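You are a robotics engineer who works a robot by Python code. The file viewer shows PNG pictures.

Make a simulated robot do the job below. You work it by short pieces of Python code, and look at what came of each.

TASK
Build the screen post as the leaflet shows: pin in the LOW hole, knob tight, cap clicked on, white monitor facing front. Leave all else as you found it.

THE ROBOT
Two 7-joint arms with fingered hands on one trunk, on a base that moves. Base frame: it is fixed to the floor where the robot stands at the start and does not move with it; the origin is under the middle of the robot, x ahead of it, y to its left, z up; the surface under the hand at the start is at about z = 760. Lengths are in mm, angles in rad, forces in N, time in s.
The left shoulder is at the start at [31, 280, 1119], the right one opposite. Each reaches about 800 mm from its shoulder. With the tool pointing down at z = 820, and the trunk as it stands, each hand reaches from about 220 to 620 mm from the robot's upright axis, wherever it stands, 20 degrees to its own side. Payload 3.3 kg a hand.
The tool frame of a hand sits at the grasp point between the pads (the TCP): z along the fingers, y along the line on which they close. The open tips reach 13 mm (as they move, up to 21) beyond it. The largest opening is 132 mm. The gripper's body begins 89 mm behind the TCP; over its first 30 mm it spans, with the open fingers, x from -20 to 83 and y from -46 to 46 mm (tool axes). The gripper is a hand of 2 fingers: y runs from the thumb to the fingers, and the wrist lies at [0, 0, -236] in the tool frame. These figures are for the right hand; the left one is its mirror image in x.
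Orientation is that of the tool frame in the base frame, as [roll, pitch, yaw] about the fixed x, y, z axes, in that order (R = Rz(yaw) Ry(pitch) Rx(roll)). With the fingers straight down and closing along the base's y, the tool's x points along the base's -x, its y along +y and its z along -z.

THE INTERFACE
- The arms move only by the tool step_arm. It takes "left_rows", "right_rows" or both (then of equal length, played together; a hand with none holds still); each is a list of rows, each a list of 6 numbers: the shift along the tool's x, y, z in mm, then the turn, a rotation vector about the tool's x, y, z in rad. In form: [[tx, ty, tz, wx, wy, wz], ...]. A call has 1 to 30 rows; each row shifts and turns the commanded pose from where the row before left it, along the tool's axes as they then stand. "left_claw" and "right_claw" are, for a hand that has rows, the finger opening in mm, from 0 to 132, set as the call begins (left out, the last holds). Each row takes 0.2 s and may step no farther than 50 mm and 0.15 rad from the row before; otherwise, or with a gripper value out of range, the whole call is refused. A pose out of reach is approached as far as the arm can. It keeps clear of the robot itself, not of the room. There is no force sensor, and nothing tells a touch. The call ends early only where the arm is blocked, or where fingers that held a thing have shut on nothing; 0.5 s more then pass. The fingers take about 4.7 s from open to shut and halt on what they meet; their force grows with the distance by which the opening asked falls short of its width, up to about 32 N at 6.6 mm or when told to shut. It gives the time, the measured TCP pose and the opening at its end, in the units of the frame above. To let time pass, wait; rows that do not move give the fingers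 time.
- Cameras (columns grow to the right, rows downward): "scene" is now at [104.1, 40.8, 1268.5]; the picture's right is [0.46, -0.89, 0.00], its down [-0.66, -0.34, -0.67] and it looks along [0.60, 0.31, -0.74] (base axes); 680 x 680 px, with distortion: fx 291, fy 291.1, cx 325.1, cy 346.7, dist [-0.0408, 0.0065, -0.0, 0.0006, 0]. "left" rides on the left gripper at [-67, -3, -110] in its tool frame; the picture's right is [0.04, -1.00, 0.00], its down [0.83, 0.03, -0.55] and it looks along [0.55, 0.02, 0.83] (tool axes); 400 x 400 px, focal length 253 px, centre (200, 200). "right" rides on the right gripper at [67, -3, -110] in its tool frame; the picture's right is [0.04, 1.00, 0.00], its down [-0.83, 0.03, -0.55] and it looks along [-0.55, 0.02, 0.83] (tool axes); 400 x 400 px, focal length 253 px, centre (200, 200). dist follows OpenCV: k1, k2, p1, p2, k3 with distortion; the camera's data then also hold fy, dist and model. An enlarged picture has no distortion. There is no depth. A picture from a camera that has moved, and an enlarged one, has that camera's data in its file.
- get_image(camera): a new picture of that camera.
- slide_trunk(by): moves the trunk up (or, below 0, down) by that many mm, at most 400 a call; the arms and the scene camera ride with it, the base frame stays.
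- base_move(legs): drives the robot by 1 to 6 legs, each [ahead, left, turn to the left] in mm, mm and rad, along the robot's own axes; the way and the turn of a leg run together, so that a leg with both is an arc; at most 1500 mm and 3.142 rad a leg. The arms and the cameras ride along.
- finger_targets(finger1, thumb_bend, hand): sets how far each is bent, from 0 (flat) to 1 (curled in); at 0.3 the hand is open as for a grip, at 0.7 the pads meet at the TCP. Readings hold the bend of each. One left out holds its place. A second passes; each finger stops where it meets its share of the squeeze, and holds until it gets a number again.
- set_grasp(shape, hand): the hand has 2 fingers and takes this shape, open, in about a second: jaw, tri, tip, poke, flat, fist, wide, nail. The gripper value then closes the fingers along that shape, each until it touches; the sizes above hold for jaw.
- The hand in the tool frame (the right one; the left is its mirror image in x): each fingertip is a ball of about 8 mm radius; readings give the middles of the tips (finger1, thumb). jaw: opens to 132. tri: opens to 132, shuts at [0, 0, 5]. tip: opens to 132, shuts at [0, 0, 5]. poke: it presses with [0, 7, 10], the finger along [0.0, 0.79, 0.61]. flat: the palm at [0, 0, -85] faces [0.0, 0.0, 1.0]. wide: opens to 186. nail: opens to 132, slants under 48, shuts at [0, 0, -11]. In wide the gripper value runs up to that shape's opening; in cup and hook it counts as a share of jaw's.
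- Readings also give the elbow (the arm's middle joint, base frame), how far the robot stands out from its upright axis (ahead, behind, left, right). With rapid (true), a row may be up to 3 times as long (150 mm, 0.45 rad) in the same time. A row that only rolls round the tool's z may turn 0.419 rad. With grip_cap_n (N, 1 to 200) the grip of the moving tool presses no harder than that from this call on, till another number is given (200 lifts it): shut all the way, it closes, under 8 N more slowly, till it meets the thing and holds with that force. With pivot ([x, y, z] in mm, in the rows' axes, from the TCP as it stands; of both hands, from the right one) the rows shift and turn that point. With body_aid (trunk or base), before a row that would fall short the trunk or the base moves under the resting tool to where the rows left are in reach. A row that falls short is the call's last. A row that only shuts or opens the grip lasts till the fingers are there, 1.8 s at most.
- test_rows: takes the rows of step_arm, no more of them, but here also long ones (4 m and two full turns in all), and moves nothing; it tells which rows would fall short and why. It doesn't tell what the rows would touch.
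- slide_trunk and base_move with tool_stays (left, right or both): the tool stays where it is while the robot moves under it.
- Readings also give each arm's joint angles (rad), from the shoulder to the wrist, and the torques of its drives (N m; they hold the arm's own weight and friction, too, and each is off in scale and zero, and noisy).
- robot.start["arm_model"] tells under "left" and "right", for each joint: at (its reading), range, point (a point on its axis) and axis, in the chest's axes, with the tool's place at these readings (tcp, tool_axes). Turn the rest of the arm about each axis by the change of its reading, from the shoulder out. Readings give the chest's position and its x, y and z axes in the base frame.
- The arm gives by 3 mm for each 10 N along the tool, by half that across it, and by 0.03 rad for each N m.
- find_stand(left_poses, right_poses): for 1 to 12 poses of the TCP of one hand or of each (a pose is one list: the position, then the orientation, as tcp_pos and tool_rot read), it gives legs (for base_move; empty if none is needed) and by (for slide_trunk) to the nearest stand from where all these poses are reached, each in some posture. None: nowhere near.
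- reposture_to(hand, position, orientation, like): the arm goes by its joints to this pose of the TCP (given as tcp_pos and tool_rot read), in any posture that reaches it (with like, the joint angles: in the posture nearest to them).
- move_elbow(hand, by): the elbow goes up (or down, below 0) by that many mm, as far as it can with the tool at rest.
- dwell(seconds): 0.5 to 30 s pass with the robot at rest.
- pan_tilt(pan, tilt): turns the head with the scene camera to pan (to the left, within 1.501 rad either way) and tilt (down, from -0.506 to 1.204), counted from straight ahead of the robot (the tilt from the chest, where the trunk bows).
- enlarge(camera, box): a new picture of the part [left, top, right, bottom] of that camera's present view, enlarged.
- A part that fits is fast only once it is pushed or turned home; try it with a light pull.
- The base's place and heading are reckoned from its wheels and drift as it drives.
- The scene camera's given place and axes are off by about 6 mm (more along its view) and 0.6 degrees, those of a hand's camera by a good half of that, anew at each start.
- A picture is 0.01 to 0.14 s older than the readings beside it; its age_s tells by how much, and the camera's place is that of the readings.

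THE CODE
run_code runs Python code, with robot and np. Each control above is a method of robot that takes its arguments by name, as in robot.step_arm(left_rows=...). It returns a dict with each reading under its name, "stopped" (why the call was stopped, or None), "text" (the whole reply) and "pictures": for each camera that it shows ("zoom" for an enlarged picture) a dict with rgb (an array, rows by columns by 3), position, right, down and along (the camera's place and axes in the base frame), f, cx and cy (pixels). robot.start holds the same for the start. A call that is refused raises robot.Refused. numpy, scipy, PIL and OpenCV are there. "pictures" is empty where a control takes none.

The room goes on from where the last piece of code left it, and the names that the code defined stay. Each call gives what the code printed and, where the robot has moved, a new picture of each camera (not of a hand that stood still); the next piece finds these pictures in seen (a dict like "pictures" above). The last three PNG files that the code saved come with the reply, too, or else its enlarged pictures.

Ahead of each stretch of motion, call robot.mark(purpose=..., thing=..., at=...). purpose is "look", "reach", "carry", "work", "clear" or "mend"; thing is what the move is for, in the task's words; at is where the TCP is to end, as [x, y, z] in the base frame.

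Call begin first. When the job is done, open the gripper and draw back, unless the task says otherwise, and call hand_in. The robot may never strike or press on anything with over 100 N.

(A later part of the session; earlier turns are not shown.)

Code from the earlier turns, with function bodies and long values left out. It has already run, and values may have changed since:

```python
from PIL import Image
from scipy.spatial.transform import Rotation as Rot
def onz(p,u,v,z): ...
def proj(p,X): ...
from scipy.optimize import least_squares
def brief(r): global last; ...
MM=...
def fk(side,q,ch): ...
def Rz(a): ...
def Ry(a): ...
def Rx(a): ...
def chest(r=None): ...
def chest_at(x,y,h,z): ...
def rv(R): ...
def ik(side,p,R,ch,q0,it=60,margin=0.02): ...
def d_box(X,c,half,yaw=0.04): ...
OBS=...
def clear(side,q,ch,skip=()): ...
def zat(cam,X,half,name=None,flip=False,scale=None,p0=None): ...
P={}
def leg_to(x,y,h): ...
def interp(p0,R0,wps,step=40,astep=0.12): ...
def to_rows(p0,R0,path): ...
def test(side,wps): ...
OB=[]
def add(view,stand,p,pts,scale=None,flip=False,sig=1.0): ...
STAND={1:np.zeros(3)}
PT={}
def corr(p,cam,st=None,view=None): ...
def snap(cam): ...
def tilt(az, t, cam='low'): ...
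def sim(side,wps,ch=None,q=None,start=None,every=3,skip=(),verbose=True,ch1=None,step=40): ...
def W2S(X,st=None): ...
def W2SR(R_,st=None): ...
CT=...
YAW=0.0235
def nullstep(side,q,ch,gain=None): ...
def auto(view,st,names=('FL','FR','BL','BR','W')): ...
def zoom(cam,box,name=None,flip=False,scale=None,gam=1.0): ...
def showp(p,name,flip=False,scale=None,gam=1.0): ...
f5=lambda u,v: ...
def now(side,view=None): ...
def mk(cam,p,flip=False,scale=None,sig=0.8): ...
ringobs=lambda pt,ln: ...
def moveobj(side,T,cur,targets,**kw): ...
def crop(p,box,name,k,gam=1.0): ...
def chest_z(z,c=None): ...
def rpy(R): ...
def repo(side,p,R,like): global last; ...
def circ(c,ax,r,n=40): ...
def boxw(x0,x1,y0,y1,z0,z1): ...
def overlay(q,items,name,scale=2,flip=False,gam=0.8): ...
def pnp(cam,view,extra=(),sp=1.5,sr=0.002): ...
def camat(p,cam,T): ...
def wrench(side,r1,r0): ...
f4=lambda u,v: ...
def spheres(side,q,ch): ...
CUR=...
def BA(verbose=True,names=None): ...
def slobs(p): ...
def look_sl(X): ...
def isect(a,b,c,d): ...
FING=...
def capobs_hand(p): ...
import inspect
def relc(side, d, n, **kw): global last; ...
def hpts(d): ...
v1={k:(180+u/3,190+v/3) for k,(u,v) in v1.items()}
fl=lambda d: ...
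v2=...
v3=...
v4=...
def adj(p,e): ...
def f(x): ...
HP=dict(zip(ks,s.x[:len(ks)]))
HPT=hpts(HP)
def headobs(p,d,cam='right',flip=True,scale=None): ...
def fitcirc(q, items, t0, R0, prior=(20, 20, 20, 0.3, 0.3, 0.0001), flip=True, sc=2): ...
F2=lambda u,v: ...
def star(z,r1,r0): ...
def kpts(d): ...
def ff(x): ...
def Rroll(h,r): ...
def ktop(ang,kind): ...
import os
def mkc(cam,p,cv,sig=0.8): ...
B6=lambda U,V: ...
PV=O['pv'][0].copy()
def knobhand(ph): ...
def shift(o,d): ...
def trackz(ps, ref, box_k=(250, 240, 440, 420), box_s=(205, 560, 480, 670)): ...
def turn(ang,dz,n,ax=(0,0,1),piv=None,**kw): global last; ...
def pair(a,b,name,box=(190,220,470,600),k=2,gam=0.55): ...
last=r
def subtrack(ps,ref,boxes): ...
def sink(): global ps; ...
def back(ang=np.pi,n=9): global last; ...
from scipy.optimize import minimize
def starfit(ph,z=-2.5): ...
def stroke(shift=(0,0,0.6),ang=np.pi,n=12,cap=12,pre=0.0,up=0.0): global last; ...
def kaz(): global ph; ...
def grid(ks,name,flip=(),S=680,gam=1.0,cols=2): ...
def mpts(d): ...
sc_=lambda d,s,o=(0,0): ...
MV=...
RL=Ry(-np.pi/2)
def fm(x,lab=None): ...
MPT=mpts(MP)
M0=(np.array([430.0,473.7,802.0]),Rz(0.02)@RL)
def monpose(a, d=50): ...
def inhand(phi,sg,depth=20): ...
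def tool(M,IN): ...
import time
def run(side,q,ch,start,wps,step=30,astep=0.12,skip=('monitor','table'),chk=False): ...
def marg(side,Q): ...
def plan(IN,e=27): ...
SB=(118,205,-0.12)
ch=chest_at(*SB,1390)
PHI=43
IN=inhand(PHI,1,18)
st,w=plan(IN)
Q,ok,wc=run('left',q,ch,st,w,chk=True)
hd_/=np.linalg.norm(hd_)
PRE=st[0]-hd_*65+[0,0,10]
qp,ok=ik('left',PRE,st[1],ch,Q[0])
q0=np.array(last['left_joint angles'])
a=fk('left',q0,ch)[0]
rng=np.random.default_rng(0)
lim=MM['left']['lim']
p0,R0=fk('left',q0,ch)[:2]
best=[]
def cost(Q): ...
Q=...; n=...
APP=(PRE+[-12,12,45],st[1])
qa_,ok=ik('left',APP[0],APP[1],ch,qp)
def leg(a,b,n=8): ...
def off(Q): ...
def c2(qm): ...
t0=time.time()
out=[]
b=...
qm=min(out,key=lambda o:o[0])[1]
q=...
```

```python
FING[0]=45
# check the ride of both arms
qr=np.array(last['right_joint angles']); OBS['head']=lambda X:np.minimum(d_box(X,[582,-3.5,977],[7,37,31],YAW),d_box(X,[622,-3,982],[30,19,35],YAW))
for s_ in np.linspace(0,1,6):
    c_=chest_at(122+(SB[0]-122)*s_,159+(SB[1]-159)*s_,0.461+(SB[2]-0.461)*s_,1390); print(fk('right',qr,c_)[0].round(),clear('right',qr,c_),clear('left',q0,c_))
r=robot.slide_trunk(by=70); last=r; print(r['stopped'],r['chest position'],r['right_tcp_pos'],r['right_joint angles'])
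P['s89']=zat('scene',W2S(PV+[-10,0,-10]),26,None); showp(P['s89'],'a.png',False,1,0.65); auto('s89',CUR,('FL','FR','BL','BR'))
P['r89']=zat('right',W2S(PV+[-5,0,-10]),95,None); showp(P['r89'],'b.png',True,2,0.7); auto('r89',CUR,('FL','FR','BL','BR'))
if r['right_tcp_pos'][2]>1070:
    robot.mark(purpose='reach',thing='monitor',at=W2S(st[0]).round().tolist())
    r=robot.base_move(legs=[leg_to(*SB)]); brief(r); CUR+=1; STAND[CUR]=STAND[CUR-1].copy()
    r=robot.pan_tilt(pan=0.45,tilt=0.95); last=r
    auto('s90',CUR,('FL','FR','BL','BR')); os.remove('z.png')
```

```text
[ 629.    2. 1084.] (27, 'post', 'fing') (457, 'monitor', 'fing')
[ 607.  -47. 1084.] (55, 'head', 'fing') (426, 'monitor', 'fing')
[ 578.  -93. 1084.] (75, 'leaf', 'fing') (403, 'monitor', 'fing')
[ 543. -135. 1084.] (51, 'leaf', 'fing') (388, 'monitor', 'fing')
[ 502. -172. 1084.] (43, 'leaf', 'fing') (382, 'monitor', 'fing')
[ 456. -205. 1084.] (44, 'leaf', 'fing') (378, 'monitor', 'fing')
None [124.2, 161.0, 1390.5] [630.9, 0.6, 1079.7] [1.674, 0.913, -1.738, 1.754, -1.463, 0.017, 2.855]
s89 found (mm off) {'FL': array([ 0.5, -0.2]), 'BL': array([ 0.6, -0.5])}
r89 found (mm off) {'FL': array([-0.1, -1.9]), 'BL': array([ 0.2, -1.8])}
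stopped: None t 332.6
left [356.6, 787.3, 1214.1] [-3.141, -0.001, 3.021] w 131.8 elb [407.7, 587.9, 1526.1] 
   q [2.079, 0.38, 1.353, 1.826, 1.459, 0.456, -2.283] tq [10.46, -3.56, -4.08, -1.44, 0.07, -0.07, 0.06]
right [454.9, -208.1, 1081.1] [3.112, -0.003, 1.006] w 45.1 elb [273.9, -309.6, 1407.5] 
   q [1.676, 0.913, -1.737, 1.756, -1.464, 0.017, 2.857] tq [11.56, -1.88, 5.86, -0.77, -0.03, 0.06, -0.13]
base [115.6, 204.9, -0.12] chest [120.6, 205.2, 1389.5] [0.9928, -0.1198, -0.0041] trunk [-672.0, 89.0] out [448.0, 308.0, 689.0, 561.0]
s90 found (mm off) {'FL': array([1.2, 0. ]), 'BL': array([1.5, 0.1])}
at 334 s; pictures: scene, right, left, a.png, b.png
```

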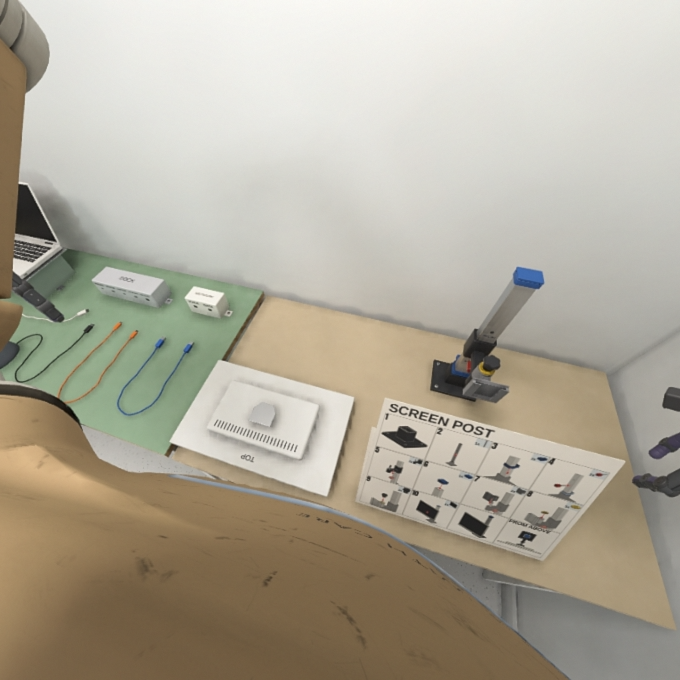

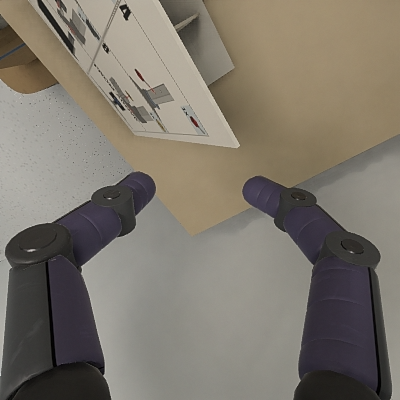

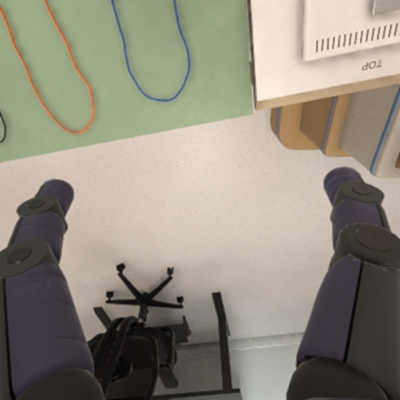

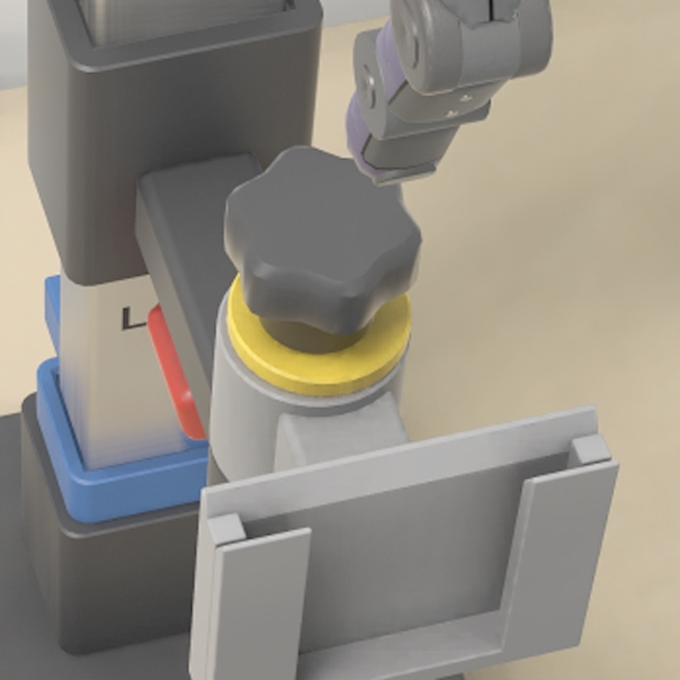

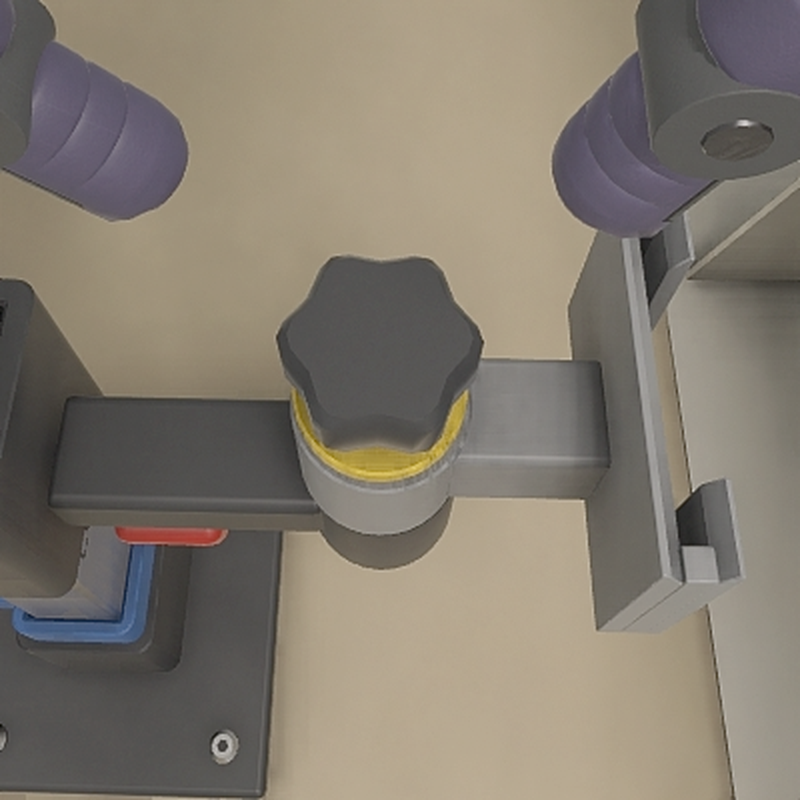

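```python
P['s90_mon']=zoom('scene',[165,330,360,525],'a.png')
P['s90_head']=zoom('scene',[455,345,517,407]); showp(P['s90_head'],'b.png',False,1,0.7)
P['l90']=zoom('left',[240,0,400,160],'c.png',False,2)
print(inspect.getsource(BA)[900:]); print(CT.keys())
```

```text
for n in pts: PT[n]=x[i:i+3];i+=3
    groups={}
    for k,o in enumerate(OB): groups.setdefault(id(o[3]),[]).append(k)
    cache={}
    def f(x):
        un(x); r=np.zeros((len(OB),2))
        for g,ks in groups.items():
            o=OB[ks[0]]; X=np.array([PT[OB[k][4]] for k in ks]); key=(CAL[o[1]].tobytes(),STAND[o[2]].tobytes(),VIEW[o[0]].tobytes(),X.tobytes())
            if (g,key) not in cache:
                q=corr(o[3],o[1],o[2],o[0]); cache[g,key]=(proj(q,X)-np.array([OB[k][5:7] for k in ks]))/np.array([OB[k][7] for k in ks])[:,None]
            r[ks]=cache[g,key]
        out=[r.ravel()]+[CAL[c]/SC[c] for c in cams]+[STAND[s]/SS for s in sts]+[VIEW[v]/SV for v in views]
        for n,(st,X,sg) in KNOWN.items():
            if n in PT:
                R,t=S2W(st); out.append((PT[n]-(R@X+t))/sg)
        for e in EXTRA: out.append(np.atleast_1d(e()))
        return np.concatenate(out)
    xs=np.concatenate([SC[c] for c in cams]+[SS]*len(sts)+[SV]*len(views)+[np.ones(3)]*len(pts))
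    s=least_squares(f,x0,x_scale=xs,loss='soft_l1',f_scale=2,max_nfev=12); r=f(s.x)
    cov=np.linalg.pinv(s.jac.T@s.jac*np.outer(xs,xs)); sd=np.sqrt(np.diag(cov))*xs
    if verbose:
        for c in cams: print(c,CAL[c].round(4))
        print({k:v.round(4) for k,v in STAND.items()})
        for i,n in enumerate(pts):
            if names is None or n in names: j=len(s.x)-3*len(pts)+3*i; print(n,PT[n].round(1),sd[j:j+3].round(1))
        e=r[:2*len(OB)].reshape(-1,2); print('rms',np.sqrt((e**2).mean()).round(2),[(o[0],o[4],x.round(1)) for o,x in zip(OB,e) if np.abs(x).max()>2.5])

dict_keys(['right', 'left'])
at 334 s; pictures: a.png, b.png, c.png
```

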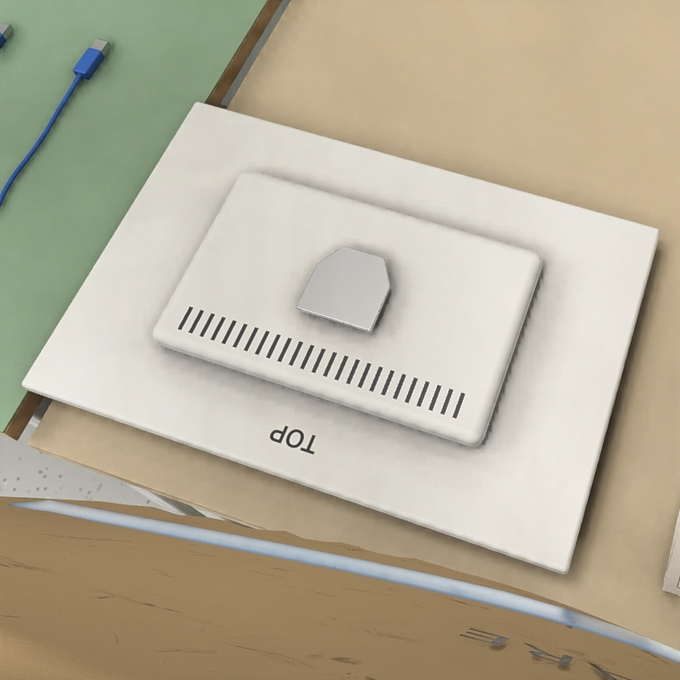

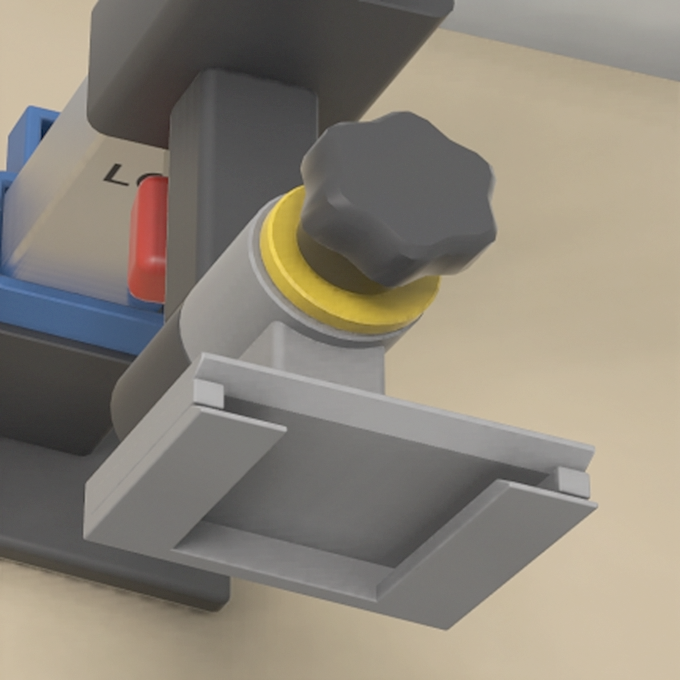

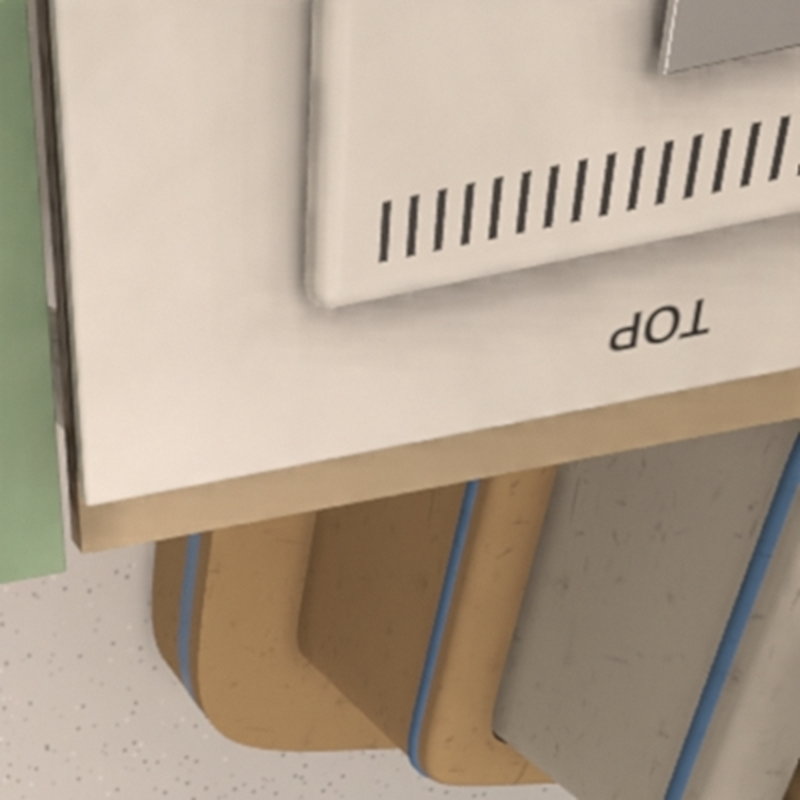

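```python
pre_=lambda s,d:{s+k:v for k,v in d.items()}
keep=('v0+','v1+','v0-','v1-','pt+','pt-','T+','B-')
for (v,q,ob),(k,stn) in zip(MV,[('s88_mon',4),('s88_plate',4),('r3_mon',1),('r3_plate',1),('r78_mon',4),('r4_mon',1),('s3_mon',1),('r9_mon',1),('s2_mon',0)]):
    add(v,stn,P[k],pre_('m',{n:uv for n,uv in ob.items() if n in keep}),scale=1,sig=2.0 if 'plate' in k else 1.0)
add('s90',5,P['s90_mon'],pre_('m',{'T+':(23,384),'B-':(658,229),'v0+':(191,307),'v1+':(179,329),'v0-':(463,393),'v1-':(454,418),'pt+':(297,308),'pt-':(372,331)}))
add('l90',5,P['l90'],pre_('m',{'T+':(88,503),'v0+':(387,201),'v1+':(383,262),'pt+':(668,71)}))
add('s90',5,P['s90_head'],pre_('h',{'bt+':(203,352),'bt-':(595,447),'ft+':(196,407),'ft-':(598,505),'lt+':(287,429),'lt-':(508,485),'fb+':(84,540),'fb-':(446,629)}),sig=1.5)
add('s89',4,P['s89'],pre_('h',{'bt+':(202,489),'bt-':(595,407),'ft+':(219,547),'ft-':(619,462),'lt+':(309,529),'lt-':(534,480),'fb-':(580,644)}),sig=1.5)
add('r89',4,P['r89'],pre_('h',{'bt+':(671,590),'ft+':(745,577),'lt+':(729,479),'lt-':(695,262),'fb+':(657,631)}),flip=True)
t0=time.time(); BA(names=[n for n in {o[4] for o in OB} if n[0]=='m' or n[:2] in('hb','hf','hl')]); print(time.time()-t0)
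def rigid(A,B):
    A=np.array(A);B=np.array(B); R=Rot.align_vectors(B-B.mean(0),A-A.mean(0))[0].as_matrix(); t=B.mean(0)-R@A.mean(0); return t,R,np.abs(B-t-A@R.T).max()
hk=['bt+','bt-','ft+','ft-','lt+','lt-','fb+','fb-']; a=rigid([HPT[k] for k in hk],[PT['h'+k] for k in hk]); print('head',a[0],rv(a[1]),a[2]); HEADP=a[:2]
a=rigid([MPT[k] for k in keep],[PT['m'+k] for k in keep]); print('mon',a[0],rv(a[1]@RL.T),a[2])
q=corr(P['l90'],'left',5,'l90'); print([onz(q,u/2,v/2,760) for u,v in [(80,553),(797,421)]])
```

```text
right [-0.44  -1.644 -0.884  0.002  0.003  0.008]
scene [-0.262 -2.644  1.358 -0.     0.002  0.008]
left [ 1.063 -0.208  1.338 -0.001  0.001  0.001]
{1: array([0., 0., 0.]), 0: array([-0.541, -8.314, -0.012]), 2: array([ 1.024, -2.198, -0.001]), 3: array([ 0.955, -1.162, -0.   ]), 4: array([ 0.991, -2.994, -0.005]), 5: array([ 2.078, -2.648, -0.003])}
hbt+ [ 583.8   33.3 1007.3] [0.7 0.6 1. ]
hbt- [ 585.   -38.1 1007.7] [2.1 1.4 2.9]
hfb+ [574.   31.7 944.8] [0.7 0.6 1.1]
hfb- [576.9 -40.1 944.2] [2.1 1.5 3.4]
hft+ [ 572.1   33.  1005.9] [0.7 0.6 0.9]
hft- [ 572.9  -38.6 1007.1] [2.  1.4 2.9]
hlt+ [ 572.3   16.9 1006. ] [0.7 0.6 1. ]
hlt- [ 573.1  -23.3 1005.9] [0.7 0.7 1. ]
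mB- [563.2 267.8 801.7] [0.7 0.8 1. ]
mT+ [296.8 678.9 802.7] [1.1 1.6 1.7]
mpt+ [404.1 501.8 834.8] [0.9 1.1 1.2]
mpt- [405.3 442.8 834.8] [0.9 1.  1.1]
mv0+ [382.4 581.1 824.7] [1.  1.2 1.4]
mv0- [387.1 364.8 824.2] [0.8 0.9 1.2]
mv1+ [365.  580.8 824. ] [1.  1.3 1.4]
mv1- [369.4 364.3 823.8] [0.8 0.9 1.2]
rms 0.49 [('s10', 'kBR', array([-1.1, -2.5])), ('r89', 'hbt+', array([-0.3,  4.8])), ('r89', 'hft+', array([ 0.3, -3.1]))]
5.95409369468689
head [632.452  -2.315 949.485] [-0.01  -0.056  0.023] 2.467161456518814
mon [429.928 473.543 801.988] [ 0.004 -0.005  0.02 ] 1.018372936511856
[array([265.979, 675.517, 760.   ]), array([270.563, 382.748, 760.   ])]
at 334 s; pictures: none, as the robot has not moved
```

```python
HP1=dict(HP); HP1.update(Hf=59.,xbt=-44.,xft=-57.)
def hpts2(d):
    o=hpts({**d,'wn':min(d['wn'],15)})
    for n in '+-':
        o['ft'+n][[0,2]]=d['xft'],d['Hf']; o['lt'+n][[0,2]]=d['xft'],d['Hf']; o['bt'+n][0]=d['xbt']
        for k in('ht','hb'): o[k+n][0]=-np.sqrt(18**2-min(d['wn'],15)**2)
    return o
VV=[(corr(P['s54_head'],'scene',4),v1,0),(corr(P['r18_head'],'right',3,'r18'),v2,0),(corr(P['r16_head'],'right',2,'r16'),v3,0),(corr(P['r30_head'],'right',3,'r30'),v4,0),
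(corr(P['r55'],'right',4),fl({'hole':(408,253),'bt+':(130,455),'bt-':(671,471),'ft+':(112,556),'ft-':(680,572),'lt+':(236,559),'lt-':(556,568),'fb+':(192,650),'fb-':(611,663),'fl+':(281,646),'fl-':(521,653),'1W+':(126,495),'1i+':(168,496),'2i+':(164,536),'2W+':(121,535),'1i-':(629,509),'1W-':(672,510),'2W-':(675,551),'2i-':(632,550)}),0),
(corr(P['s90_head'],'scene',5,'s90'),{'bt+':(203,352),'bt-':(595,447),'ft+':(196,407),'ft-':(598,505),'lt+':(287,429),'lt-':(508,485),'fb+':(84,540),'fb-':(446,629),'fl+':(173,548),'fl-':(377,599),'bb+':(84,484),'1W+':(194,378),'1i+':(223,384),'2i+':(223,404),'2W+':(194,398)},1),
(corr(P['s89'],'scene',4,'s89'),{'bt+':(202,489),'bt-':(595,407),'ft+':(219,547),'ft-':(619,462),'lt+':(309,529),'lt-':(534,480),'fb-':(580,644),'fl-':(500,649)},1),
(corr(P['r89'],'right',4,'r89'),fl({'bt+':(671,590),'ft+':(745,577),'lt+':(729,479),'lt-':(695,262),'fb+':(657,631),'bb+':(597,630),'bb-':(568,303),'1W+':(684,582),'2W+':(718,583),'2i+':(714,548),'1i+':(680,547)}),1)]
ks=list(HP1); N=len(ks)
def fh(x,lab=None):
    d=dict(zip(ks,x[:N])); pp=hpts2(d); PS=[(np.array([*x[N:N+2],760]),Rz(x[N+2])),(x[N+3:N+6],Rot.from_rotvec(x[N+6:N+9]).as_matrix())]; r=[]
    for i,(q,ob,g) in enumerate(VV):
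        e=x[N+9+6*i:][:6]; q=adj(q,e); t,R=PS[g]
        for k,uv in ob.items():
            rr=(proj(q,t+R@pp[k])-uv)/0.9; r+=list(rr)
            if lab is not None and np.abs(rr).max()>2.2: lab.append((i,k,rr.round(1).tolist()))
        r+=list(e/np.array([1,1,1,.003,.003,.003])*(2 if g else 1))
    return np.array(r)
s=least_squares(fh,np.r_[[HP1[k] for k in ks],690,-278,0.337,632,-2.5,947,0,-.02,.023,np.zeros(6*len(VV))],loss='soft_l1',f_scale=2,x_scale='jac'); lab=[]; fh(s.x,lab)
HP=dict(zip(ks,s.x[:N])); print({k:round(float(v),2) for k,v in HP.items()},s.x[N:N+9],np.sqrt(np.mean(s.fun**2)),lab)
HPT=hpts2(HP); HEADP=(s.x[N+3:N+6].copy(),Rot.from_rotvec(s.x[N+6:N+9]).as_matrix())
```

```text
{'W': 35.91, 'xb': -44.99, 'xs1': -49.44, 'xs2': -54.78, 'xf': -58.24, 'H': 59.86, 'Hs': 56.65, 'wi': 30.57, 'wl': 20.07, 'hn1': 30.98, 'hn0': 4.56, 'wn': 10.51, 'hf': 5.19, 'hh': 35.74, 'Hf': 59.73, 'xbt': -45.52, 'xft': -58.17} [ 691.24  -278.226    0.338  632.741   -2.401  947.39    -0.004   -0.029
    0.022] 0.9877248014094464 [(0, 'fl+', [-2.9, 0.7]), (2, 'nb+', [2.4, 1.1]), (5, 'ft+', [4.1, 1.1]), (5, 'fb+', [-1.3, -2.3]), (5, '2i+', [-0.7, 3.5]), (5, '2W+', [-0.5, 2.4]), (6, 'bt-', [-0.3, -3.4]), (7, 'bt+', [3.1, 6.9])]
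at 334 s; pictures: none, as the robot has not moved
```

```python
HR=HEADP[1]; MF=(HEADP[0]+HR@[-52.1-30.3,0,34.7],HR); print(MF[0]); SLOT=HEADP[0]+HR@[-52.1,0,60]
ch=chest(); OBS['swept']=lambda X:d_box(X,[548,100,1018],[37,315,168],YAW); pr0=snap('right'); qr=np.array(last['right_joint angles']); FING[0]=45; res=[]
p0,R0=fk('right',qr,ch)[:2]
for tx in (600,630,660):
 for ty in (-250,-290):
  for tz in (980,1040):
   for az in (60,80,100):
    for tl in (0,15):
     for lean in (0,15,28):
        R=Ry(-np.radians(lean))@tilt(az,tl); t=np.array([tx,ty,tz],float); c=camat(pr0,'right',{'right':(t,R)}); uv=proj(c,np.array([SLOT+[0,0,45],SLOT,SLOT-[0,0,55]]))
        if not(600<c['position'][0]<680) or np.abs(uv[:,0]-200).max()>75 or uv[:,1].max()>375 or uv[:,1].min()<225: continue
        q,ok=ik('right',t,R,ch,np.array([1.4,0.7,-1.8,1.0,-1.0,0,-0.5]))
        if not ok or q[3]<0.5: continue
        cl=clear('right',q,ch,('monitor',))
        if cl[0]>=30: res.append((np.linalg.norm(c['position']-SLOT),t,az,tl,lean,c['position'].round(),uv[1].round(),cl,q.round(2)))
res.sort(key=lambda r:r[0]); print(len(res))
for r_ in res[:14]: print(round(r_[0]),*r_[1:])
```

```text
[549.376  -4.108 979.659]
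2
362 [ 630. -250. 1040.] 100 15 28 [ 606. -343. 1127.] [206. 326.] (30, 'swept', 'fing') [ 1.54  0.77 -1.97  0.98 -0.7   0.38 -1.52]
399 [ 630. -290. 1040.] 100 15 28 [ 606. -383. 1127.] [200. 334.] (69, 'swept', 'fing') [ 1.53  0.73 -2.03  0.77 -0.69  0.55 -1.6 ]
at 334 s; pictures: none, as the robot has not moved
```

```python
RV=Ry(-np.radians(26))@tilt(100,19); TV=np.array([640,-262,1042.])
WR=[(np.array([500,-275,1090.]),tilt(-50,0),30,0.15),(np.array([580,-290,1070.]),Ry(-np.radians(12))@tilt(30,6),30,0.15),(TV,RV,30,0.15)]
q,ok,wc=sim('right',WR,skip=('monitor','swept'),every=5); print(clear('right',q,ch,('monitor',))); c=camat(pr0,'right',{'right':(TV,RV)}); print(c['position'],proj(c,np.array([SLOT+[0,0,45],SLOT,SLOT-[0,0,55]])))
test('right',[(W2S(a),W2SR(b)) for a,b,*_ in WR])
q0=np.array(last['left_joint angles']); p0,R0=fk('left',q0,ch)[:2]; IN=inhand(PHI,1,18); st,w=plan(IN); PRE=st[0]-hd_*60+[0,0,4]
def route(x):
    return [(x[:3]*100,Rot.from_rotvec(x[3:6]).as_matrix()@Ra),(x[6:9]*100,Rot.from_rotvec(x[9:12]).as_matrix()@Rb),(PRE+[-12,14,55],st[1]),(PRE,st[1])]
def c3(x,full=False):
    Q,ok,_=run('left',q0,ch,(p0,R0),route(x),step=45,astep=0.16)
    if not ok: return 1e4
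    X=np.array([fk('left',q,ch)[0] for q in Q]); low=np.maximum(0,np.minimum(X[:,0]-285,930-X[:,2])).max()
    c=cost(Q); v=c[0]+400*np.abs(np.diff(Q,axis=0)).max()+250*abs(Q[-1][4]+0.5)+5*low
    return (v,c,Q) if full else v
Qb=best[2][8]; ia=int(len(Qb)*0.3); ib=int(len(Qb)*0.65); pa,Ra=fk('left',Qb[ia],ch)[:2]; pb,Rb=fk('left',Qb[ib],ch)[:2]
x=np.r_[pa/100,0,0,0,pb/100,0,0,0]; fb=c3(x); t0=time.time(); n=0; print(fb)
while time.time()-t0<35:
    n+=1; y=x+rng.normal(0,1,12)*np.tile([.25,.25,.25,.15,.15,.15],2)*rng.choice([.3,1])*(rng.random(12)<0.5); fy=c3(y)
    if fy<fb: x,fb=y,fy
XR=x; v,c,Q=c3(x,True); print(n,v,c,np.abs(np.diff(Q,axis=0)).max()); FING[0]=60
for q in Q[::2]: t,T_,pts,_=fk('left',q,ch); print(t.round(),T_[:,2].round(2),q.round(2),'elb',pts[3].round(),clear('left',q,ch,('swept',)))
```

```text
0 [ 459. -217. 1082.] True [ 1.72  0.9  -1.81  1.71 -1.42  0.05  2.68] elb [ 278. -312. 1413.] (43, 'leaf', 'fing')
5 [ 485. -253. 1087.] True [ 1.89  0.82 -2.13  1.49 -1.26  0.23  1.82] elb [ 289. -298. 1443.] (57, 'leaf', 'fing')
10 [ 516. -278. 1086.] True [ 1.93  0.75 -2.3   1.35 -1.12  0.31  1.07] elb [ 301. -284. 1452.] (70, 'leaf', 'fing')
15 [ 556. -286. 1076.] True [ 1.92  0.77 -2.36  1.34 -0.89  0.25  0.4 ] elb [ 297. -290. 1447.] (78, 'leaf', 'fing')
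20 [ 593. -284. 1064.] True [ 1.84  0.79 -2.36  1.23 -0.67  0.32 -0.33] elb [ 297. -294. 1427.] (85, 'leaf', 'fing')
25 [ 627. -268. 1048.] True [ 1.69  0.71 -2.38  0.96 -0.45  0.57 -1.01] elb [ 317. -278. 1397.] (94, 'leaf', 'fing')
27 [ 640. -262. 1042.] True [ 1.6   0.62 -2.4   0.74 -0.36  0.76 -1.25] elb [ 333. -259. 1376.] (109, 'leaf', 'fing')
worst (43, 'leaf', 'fing') n 28
(44, 'swept', 'fing')
[ 623.153 -360.702 1124.385] [[196.589 347.411]
 [211.109 313.941]
 [225.958 279.713]]
every row is in reach
right fingertips at the last pose, as now bent (base frame): [[612.0, -263.0, 1024.0], [667.0, -252.0, 1051.0]]
2228.34719509921
691 1978.2134891201108 (np.float64(1663.7042208995836), np.float64(591.32592372605), np.float64(3.331269048933653), np.float64(19.089597994449516)) 0.3516696479700874
[ 354.  785. 1215.] [ 0. -0. -1.] [ 2.08  0.38  1.35  1.83  1.46  0.46 -2.28] elb [ 409.  585. 1523.] (374, 'monitor', 'fing')
[ 354.  792. 1164.] [-0.03  0.27 -0.96] [ 1.88  0.18  1.5   2.12  1.18  0.12 -2.41] elb [ 445.  526. 1479.] (316, 'monitor', 'fing')
[ 354.  799. 1113.] [-0.05  0.52 -0.85] [ 1.58 -0.03  1.66  2.26  0.99 -0.26 -2.21] elb [ 462.  464. 1392.] (263, 'monitor', 'fing')
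[ 354.  806. 1062.] [-0.06  0.73 -0.68] [ 1.18 -0.31  1.76  2.21  0.63 -0.43 -1.59] elb [ 423.  385. 1277.] (215, 'monitor', 'fing')
[ 350.  805. 1032.] [ 0.08  0.83 -0.55] [ 1.1  -0.39  2.12  2.18 -0.02 -0.51 -1.23] elb [ 399.  362. 1251.] (182, 'monitor', 'fing')
[ 344.  798. 1023.] [ 0.33  0.8  -0.51] [ 0.8  -0.4   2.25  2.23 -0.66 -0.72 -0.72] elb [ 343.  366. 1184.] (171, 'monitor', 'fing')
[ 337.  790. 1014.] [ 0.57  0.69 -0.45] [ 0.41 -0.3   2.26  2.13 -1.26 -0.62 -0.22] elb [ 259.  403. 1123.] (162, 'monitor', 'fing')
[ 331.  782. 1005.] [ 0.76  0.51 -0.4 ] [ 0.08 -0.21  2.13  1.93 -1.46 -0.39 -0.11] elb [ 173.  443. 1100.] (155, 'monitor', 'fing')
[324. 775. 995.] [ 0.89  0.29 -0.35] [-0.25 -0.09  1.87  1.65 -1.46 -0.1  -0.2 ] elb [  90.  491. 1110.] (152, 'monitor', 'fing')
[318. 768. 986.] [ 0.95  0.04 -0.31] [-0.51  0.14  1.58  1.29 -1.46  0.21 -0.42] elb [  39.  564. 1143.] (146, 'monitor', 'fing')
[301. 699. 949.] [ 0.91 -0.16 -0.38] [-0.63  0.13  1.36  1.25 -1.46  0.3  -0.49] elb [  17.  565. 1157.] (78, 'monitor', 'fing')
[284. 631. 912.] [ 0.84 -0.34 -0.42] [-0.69  0.17  1.11  1.19 -1.44  0.35 -0.56] elb [   9.  573. 1165.] (34, 'monitor', 'fing')
[268. 562. 875.] [ 0.73 -0.52 -0.45] [-0.7   0.23  0.83  1.11 -1.38  0.39 -0.63] elb [  15.  584. 1166.] (12, 'monitor', 'fing')
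[265. 521. 829.] [ 0.66 -0.59 -0.45] [-0.59  0.33  0.52  0.85 -1.27  0.5  -0.74] elb [  53.  601. 1152.] (15, 'monitor', 'fing')
at 334 s; pictures: scene
```

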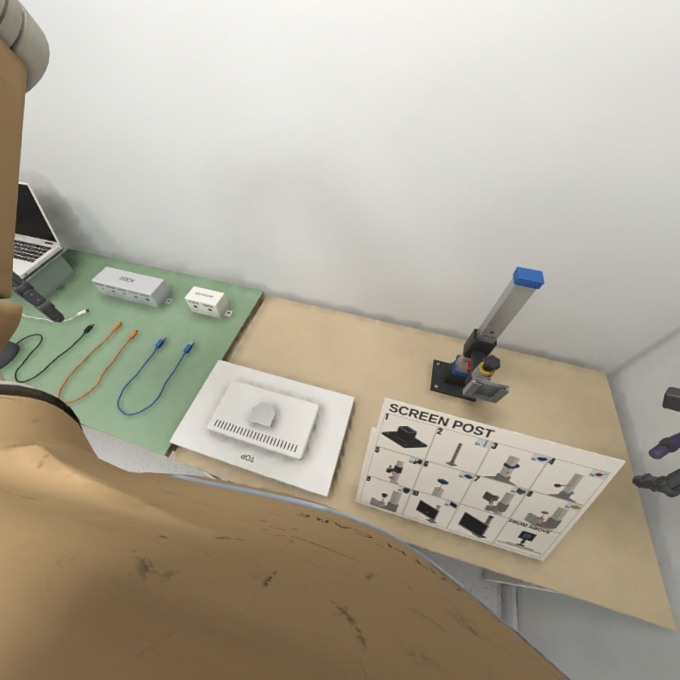

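```python
rt=route(XR); HOV=PRE+[-10,10,45]
WL=[(np.array([385,865,1050.]),rt[0][1]),(np.array([335,805,995.]),rt[1][1]),(np.array([262,590,925.]),Rz(0.15)@st[1]),(HOV,st[1])]
def adaptive(side,q,ch,start,wps,dq=0.18,step=40,astep=0.13):
    # resample a path so that no joint steps more than dq a row
    path=interp(start[0],start[1],[w_[:2] for w_ in wps],4,0.015); out=[]; qs=[]; lastq=q; lp,lR=start; ok=True
    for i,(p,R) in enumerate(path):
        qn=q+(nullstep(side,q,ch)-q)*0.2; q,ok=ik(side,p,R,ch,qn,margin=0.003)
        if not ok: print('fail at',p.round(),q.round(2)); break
        if i==len(path)-1 or np.abs(q-lastq).max()>dq or np.linalg.norm(p-lp)>step-4 or np.linalg.norm(rv(R@lR.T))>astep-0.015: out.append((p,R)); qs.append(q); lastq=q; lp,lR=p,R
    return out,np.array(qs),ok
pl,Q,ok=adaptive('left',q0,ch,(p0,R0),WL); print(len(pl),ok,marg('left',Q).round(2)); FING[0]=30
for q in Q[::3]: t,T_,pts,_=fk('left',q,ch); print(t.round(),q.round(2),'elb',pts[3].round(),clear('left',q,ch,('swept',)))
p2,Q2,ok=adaptive('left',Q[-1],ch,pl[-1],[(PRE,st[1]),st]+w); print(len(p2),ok,marg('left',Q2).round(2))
for q in Q2[::4]: t,T_,pts,_=fk('left',q,ch); print(t.round(),q.round(2),'elb',pts[3].round(),clear('left',q,ch,('swept','monitor')))
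test('left',[(W2S(a),W2SR(b)) for a,b in WL+[(PRE,st[1]),st]+w])
```

```text
32 True [0.27 0.11 0.47 0.39 0.1  1.18 0.63]
[ 358.  795. 1195.] [ 2.03  0.3   1.43  1.93  1.29  0.35 -2.35] elb [ 422.  563. 1514.] (357, 'monitor', 'fing')
[ 369.  824. 1134.] [ 1.71  0.1   1.61  2.1   1.02 -0.1  -2.25] elb [ 459.  503. 1429.] (303, 'monitor', 'fing')
[ 380.  853. 1075.] [ 1.3  -0.13  1.78  2.04  0.62 -0.35 -1.71] elb [ 447.  436. 1307.] (254, 'green', 'fing')
[ 378.  857. 1042.] [ 0.98 -0.27  1.89  2.07  0.15 -0.6  -1.3 ] elb [ 396.  401. 1222.] (219, 'green', 'fing')
[ 370.  847. 1034.] [ 0.7  -0.28  2.02  2.12 -0.47 -0.83 -0.79] elb [ 339.  403. 1164.] (210, 'green', 'fing')
[ 363.  838. 1025.] [ 0.41 -0.19  2.09  2.05 -1.09 -0.76 -0.28] elb [ 268.  436. 1118.] (201, 'green', 'fing')
[ 352.  825. 1014.] [-0.01 -0.07  1.96  1.81 -1.36 -0.41 -0.07] elb [ 156.  486. 1099.] (188, 'green', 'fing')
[ 341.  812. 1002.] [-0.39  0.1   1.67  1.45 -1.35  0.02 -0.21] elb [  65.  551. 1127.] (173, 'monitor', 'cam')
[316. 748. 976.] [-0.69  0.23  1.3   1.29 -1.32  0.39 -0.31] elb [  12.  593. 1173.] (133, 'monitor', 'fing')
[279. 640. 941.] [-0.86  0.22  0.99  1.4  -1.28  0.48 -0.29] elb [ -19.  590. 1197.] (77, 'monitor', 'fing')
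[261. 549. 877.] [-0.8   0.29  0.64  1.23 -1.21  0.5  -0.47] elb [   3.  599. 1183.] (23, 'monitor', 'fing')
35 True [0.55 0.27 1.33 0.62 0.   1.27 0.14]
[267. 518. 821.] [-0.6   0.37  0.36  0.86 -1.14  0.62 -0.66] elb [  56.  608. 1154.] (24, 'table', 'fing')
[330. 474. 853.] [-0.52  0.27  0.48  1.03 -1.23  0.46 -0.38] elb [  66.  583. 1138.] (53, 'table', 'fing')
[370. 475. 922.] [-0.6   0.23  0.64  1.66 -1.27  0.09  0.4 ] elb [  42.  577. 1147.] (128, 'table', 'fing')
[433. 477. 974.] [-0.41  0.57  0.47  1.89 -1.32 -0.08  1.23] elb [ 119.  654. 1162.] (186, 'table', 'fing')
[ 520.  478. 1000.] [ 0.33  0.89 -0.19  1.45 -1.43  0.06  1.67] elb [ 283.  691. 1223.] (219, 'table', 'fing')
[ 554.  438. 1069.] [ 0.86  0.96 -0.75  1.43 -1.39  0.27  2.02] elb [ 349.  687. 1288.] (234, 'leaf', 'fing')
[ 532.  299. 1141.] [ 1.08  0.81 -0.91  1.85 -1.27  0.11  2.63] elb [ 392.  649. 1304.] (140, 'leaf', 'fing')
[ 526.  146. 1164.] [ 1.25  0.37 -1.07  1.7  -1.23 -0.11  2.86] elb [ 448.  530. 1315.] (126, 'leaf', 'fing')
[ 531.   -1. 1140.] [ 1.3  -0.11 -1.17  1.1  -1.08 -0.19  2.67] elb [ 440.  388. 1324.] (104, 'leaf', 'fing')
every row is in reach
left fingertips at the last pose, as now bent (base frame): [[610.0, -2.0, 1092.0], [461.0, -5.0, 1088.0]]
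at 334 s; pictures: scene
```

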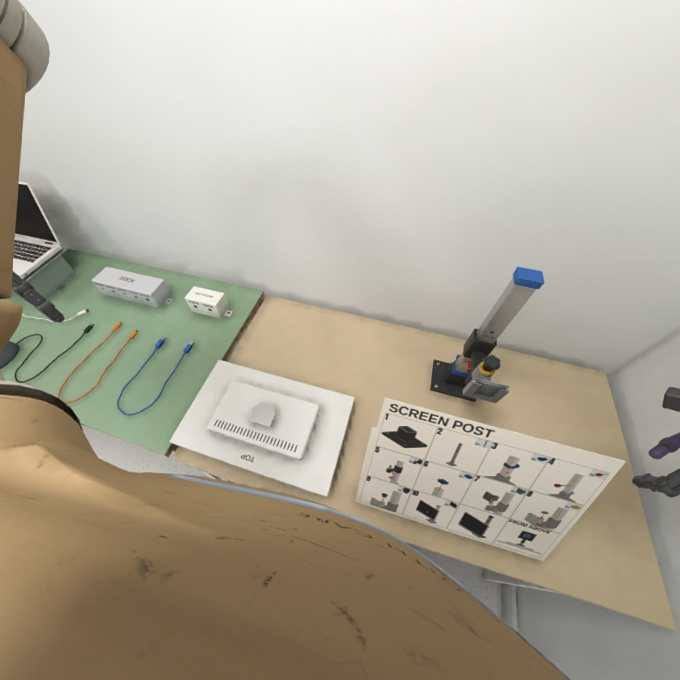

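```python
tl_,Rl_=now('left'); pl,Q,ok=adaptive('left',q0,ch,(tl_,Rl_),WL,dq=0.21,step=44,astep=0.145); rowsL=to_rows(tl_,Rl_,pl)
tr_,Rr_=now('right'); rowsR=to_rows(tr_,Rr_,interp(tr_,Rr_,[(a,b,c_,0.148) for a,b,c_,_ in WR],40,0.148)); print(len(rowsL),len(rowsR),ok)
n=max(len(rowsL),len(rowsR))
if n<=30 and ok:
    rowsL+=[[0]*6]*(n-len(rowsL)); rowsR+=[[0]*6]*(n-len(rowsR))
    robot.mark(purpose='reach',thing='monitor',at=W2S(st[0]).round().tolist())
    r=robot.step_arm(left_rows=rowsL,right_rows=rowsR,left_claw=29); brief(r)
    t,R=now('left'); print(t-HOV,rv(R@st[1].T),r['left_fingertips']); print(now('right')[0])
    P['l91']=snap('left'); showp(P['l91'],'a.png',False,2)
    P['r91']=snap('right'); showp(P['r91'],'b.png',True,2)
```

```text
29 28 True
stopped: None t 341.4
left [256.6, 523.7, 847.6] [2.044, -0.003, 0.843] w 28.9 elb [18.2, 604.5, 1170.0] 
   q [-0.724, 0.309, 0.503, 1.086, -1.171, 0.532, -0.586] tq [-6.07, 3.4, 1.4, 1.78, -0.99, 0.45, 0.01]
right [637.4, -261.7, 1043.0] [-2.68, 0.222, -1.263] w 45.1 elb [328.8, -259.3, 1376.5] 
   q [1.583, 0.641, -2.297, 0.738, -0.473, 0.738, -1.363] tq [14.94, -0.29, 3.62, -3.61, 0.54, 0.09, -0.1]
base [115.6, 204.9, -0.118] chest [119.7, 206.4, 1390.9] [0.9929, -0.1186, -0.003] trunk [-672.0, 89.0] out [623.0, 308.0, 541.0, 545.0]
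[-0.966 -2.403  0.654] [ 0.005 -0.     0.001] [[0.1, 23.3, 4.6], [0.4, -22.4, 4.7]]
[ 638.626 -263.338 1041.883]
at 341 s; pictures: scene, right, left, a.png, b.png
```

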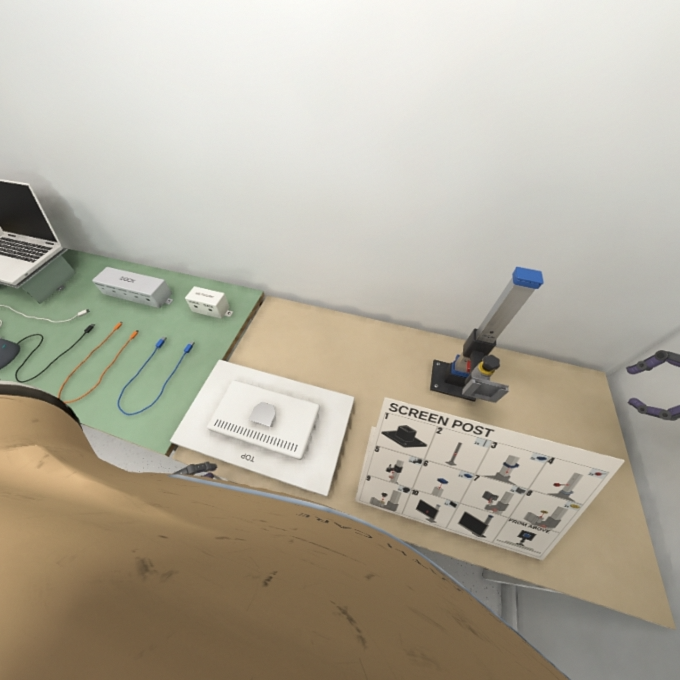

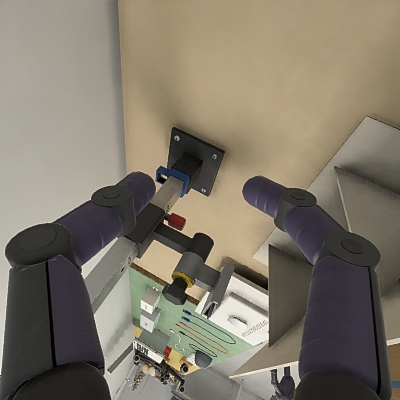

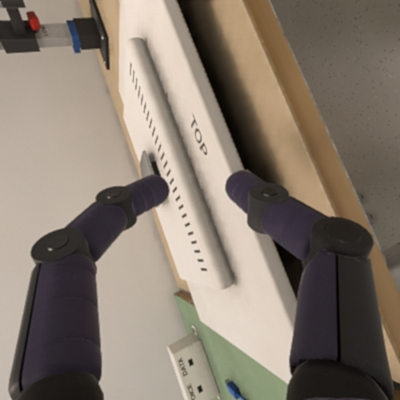

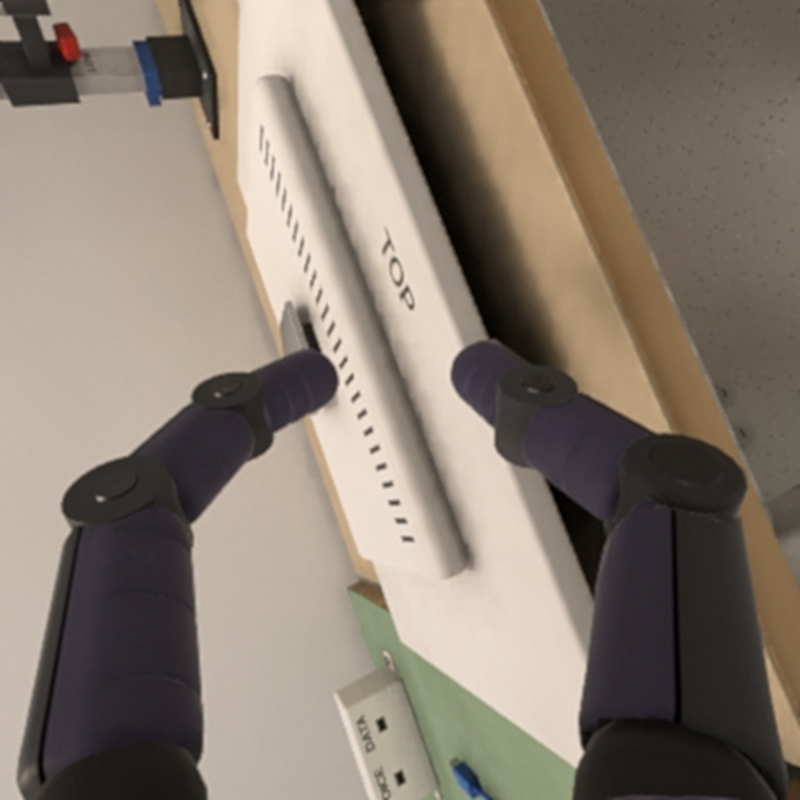

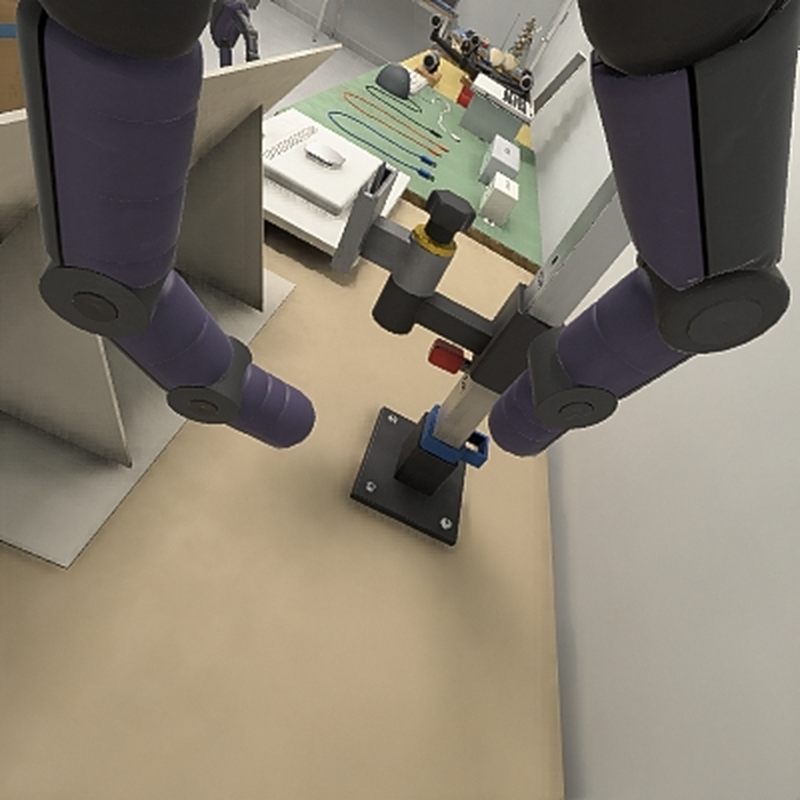

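```python
a=zoom('right',[150,260,230,340]); b=zoom('right',[130,180,210,260]); P['r91_head']=a; P['r91_pin']=b
im=np.hstack([a['rgb'][::-1,::-1],b['rgb'][::-1,::-1]]); Image.fromarray((255*(im/255.)**0.65).astype(np.uint8)).resize((1600,800),Image.BICUBIC).save('a.png')
auto('r91',CUR,('FL','FR','BR')); os.remove('z.png')
def rect(x,y0,y1,z0,z1): return np.array([(x,y0,z0),(x,y1,z0),(x,y1,z1),(x,y0,z1),(x,y0,z0)],float)
def dense(pl,n=12): return np.vstack([np.linspace(a,b,n,endpoint=False) for a,b in zip(pl,pl[1:])]+[pl[-1:]])
PLT=lambda x:np.array([(x,30,25),(x,-30,25),(x,-30,-10),(x,-17,-30),(x,17,-30),(x,30,-10),(x,30,25)],float)
MM_=[dense(rect(0,-209,209,-129.5,129.5)),dense(rect(-12,-209,209,-129.5,129.5)),PLT(32.3)]+[np.array([(22.5,y,45.2),(22.5,y,62.5)]) for y in (-108.1,108.1)]
overlay(corr(P['l91'],'left',CUR),[(M0,MM_)],'b.png',gam=0.7)
P['l91_pin']=zoom('left',[0,0,70,70]); showp(P['l91_pin'],'c.png',False,2,0.6)
```

```text
r91 found (mm off) {'FL': array([-1.5, -2.6]), 'FR': array([-1.5, -2.5]), 'BR': array([-1.6, -2.5])}
at 341 s; pictures: a.png, b.png, c.png
```

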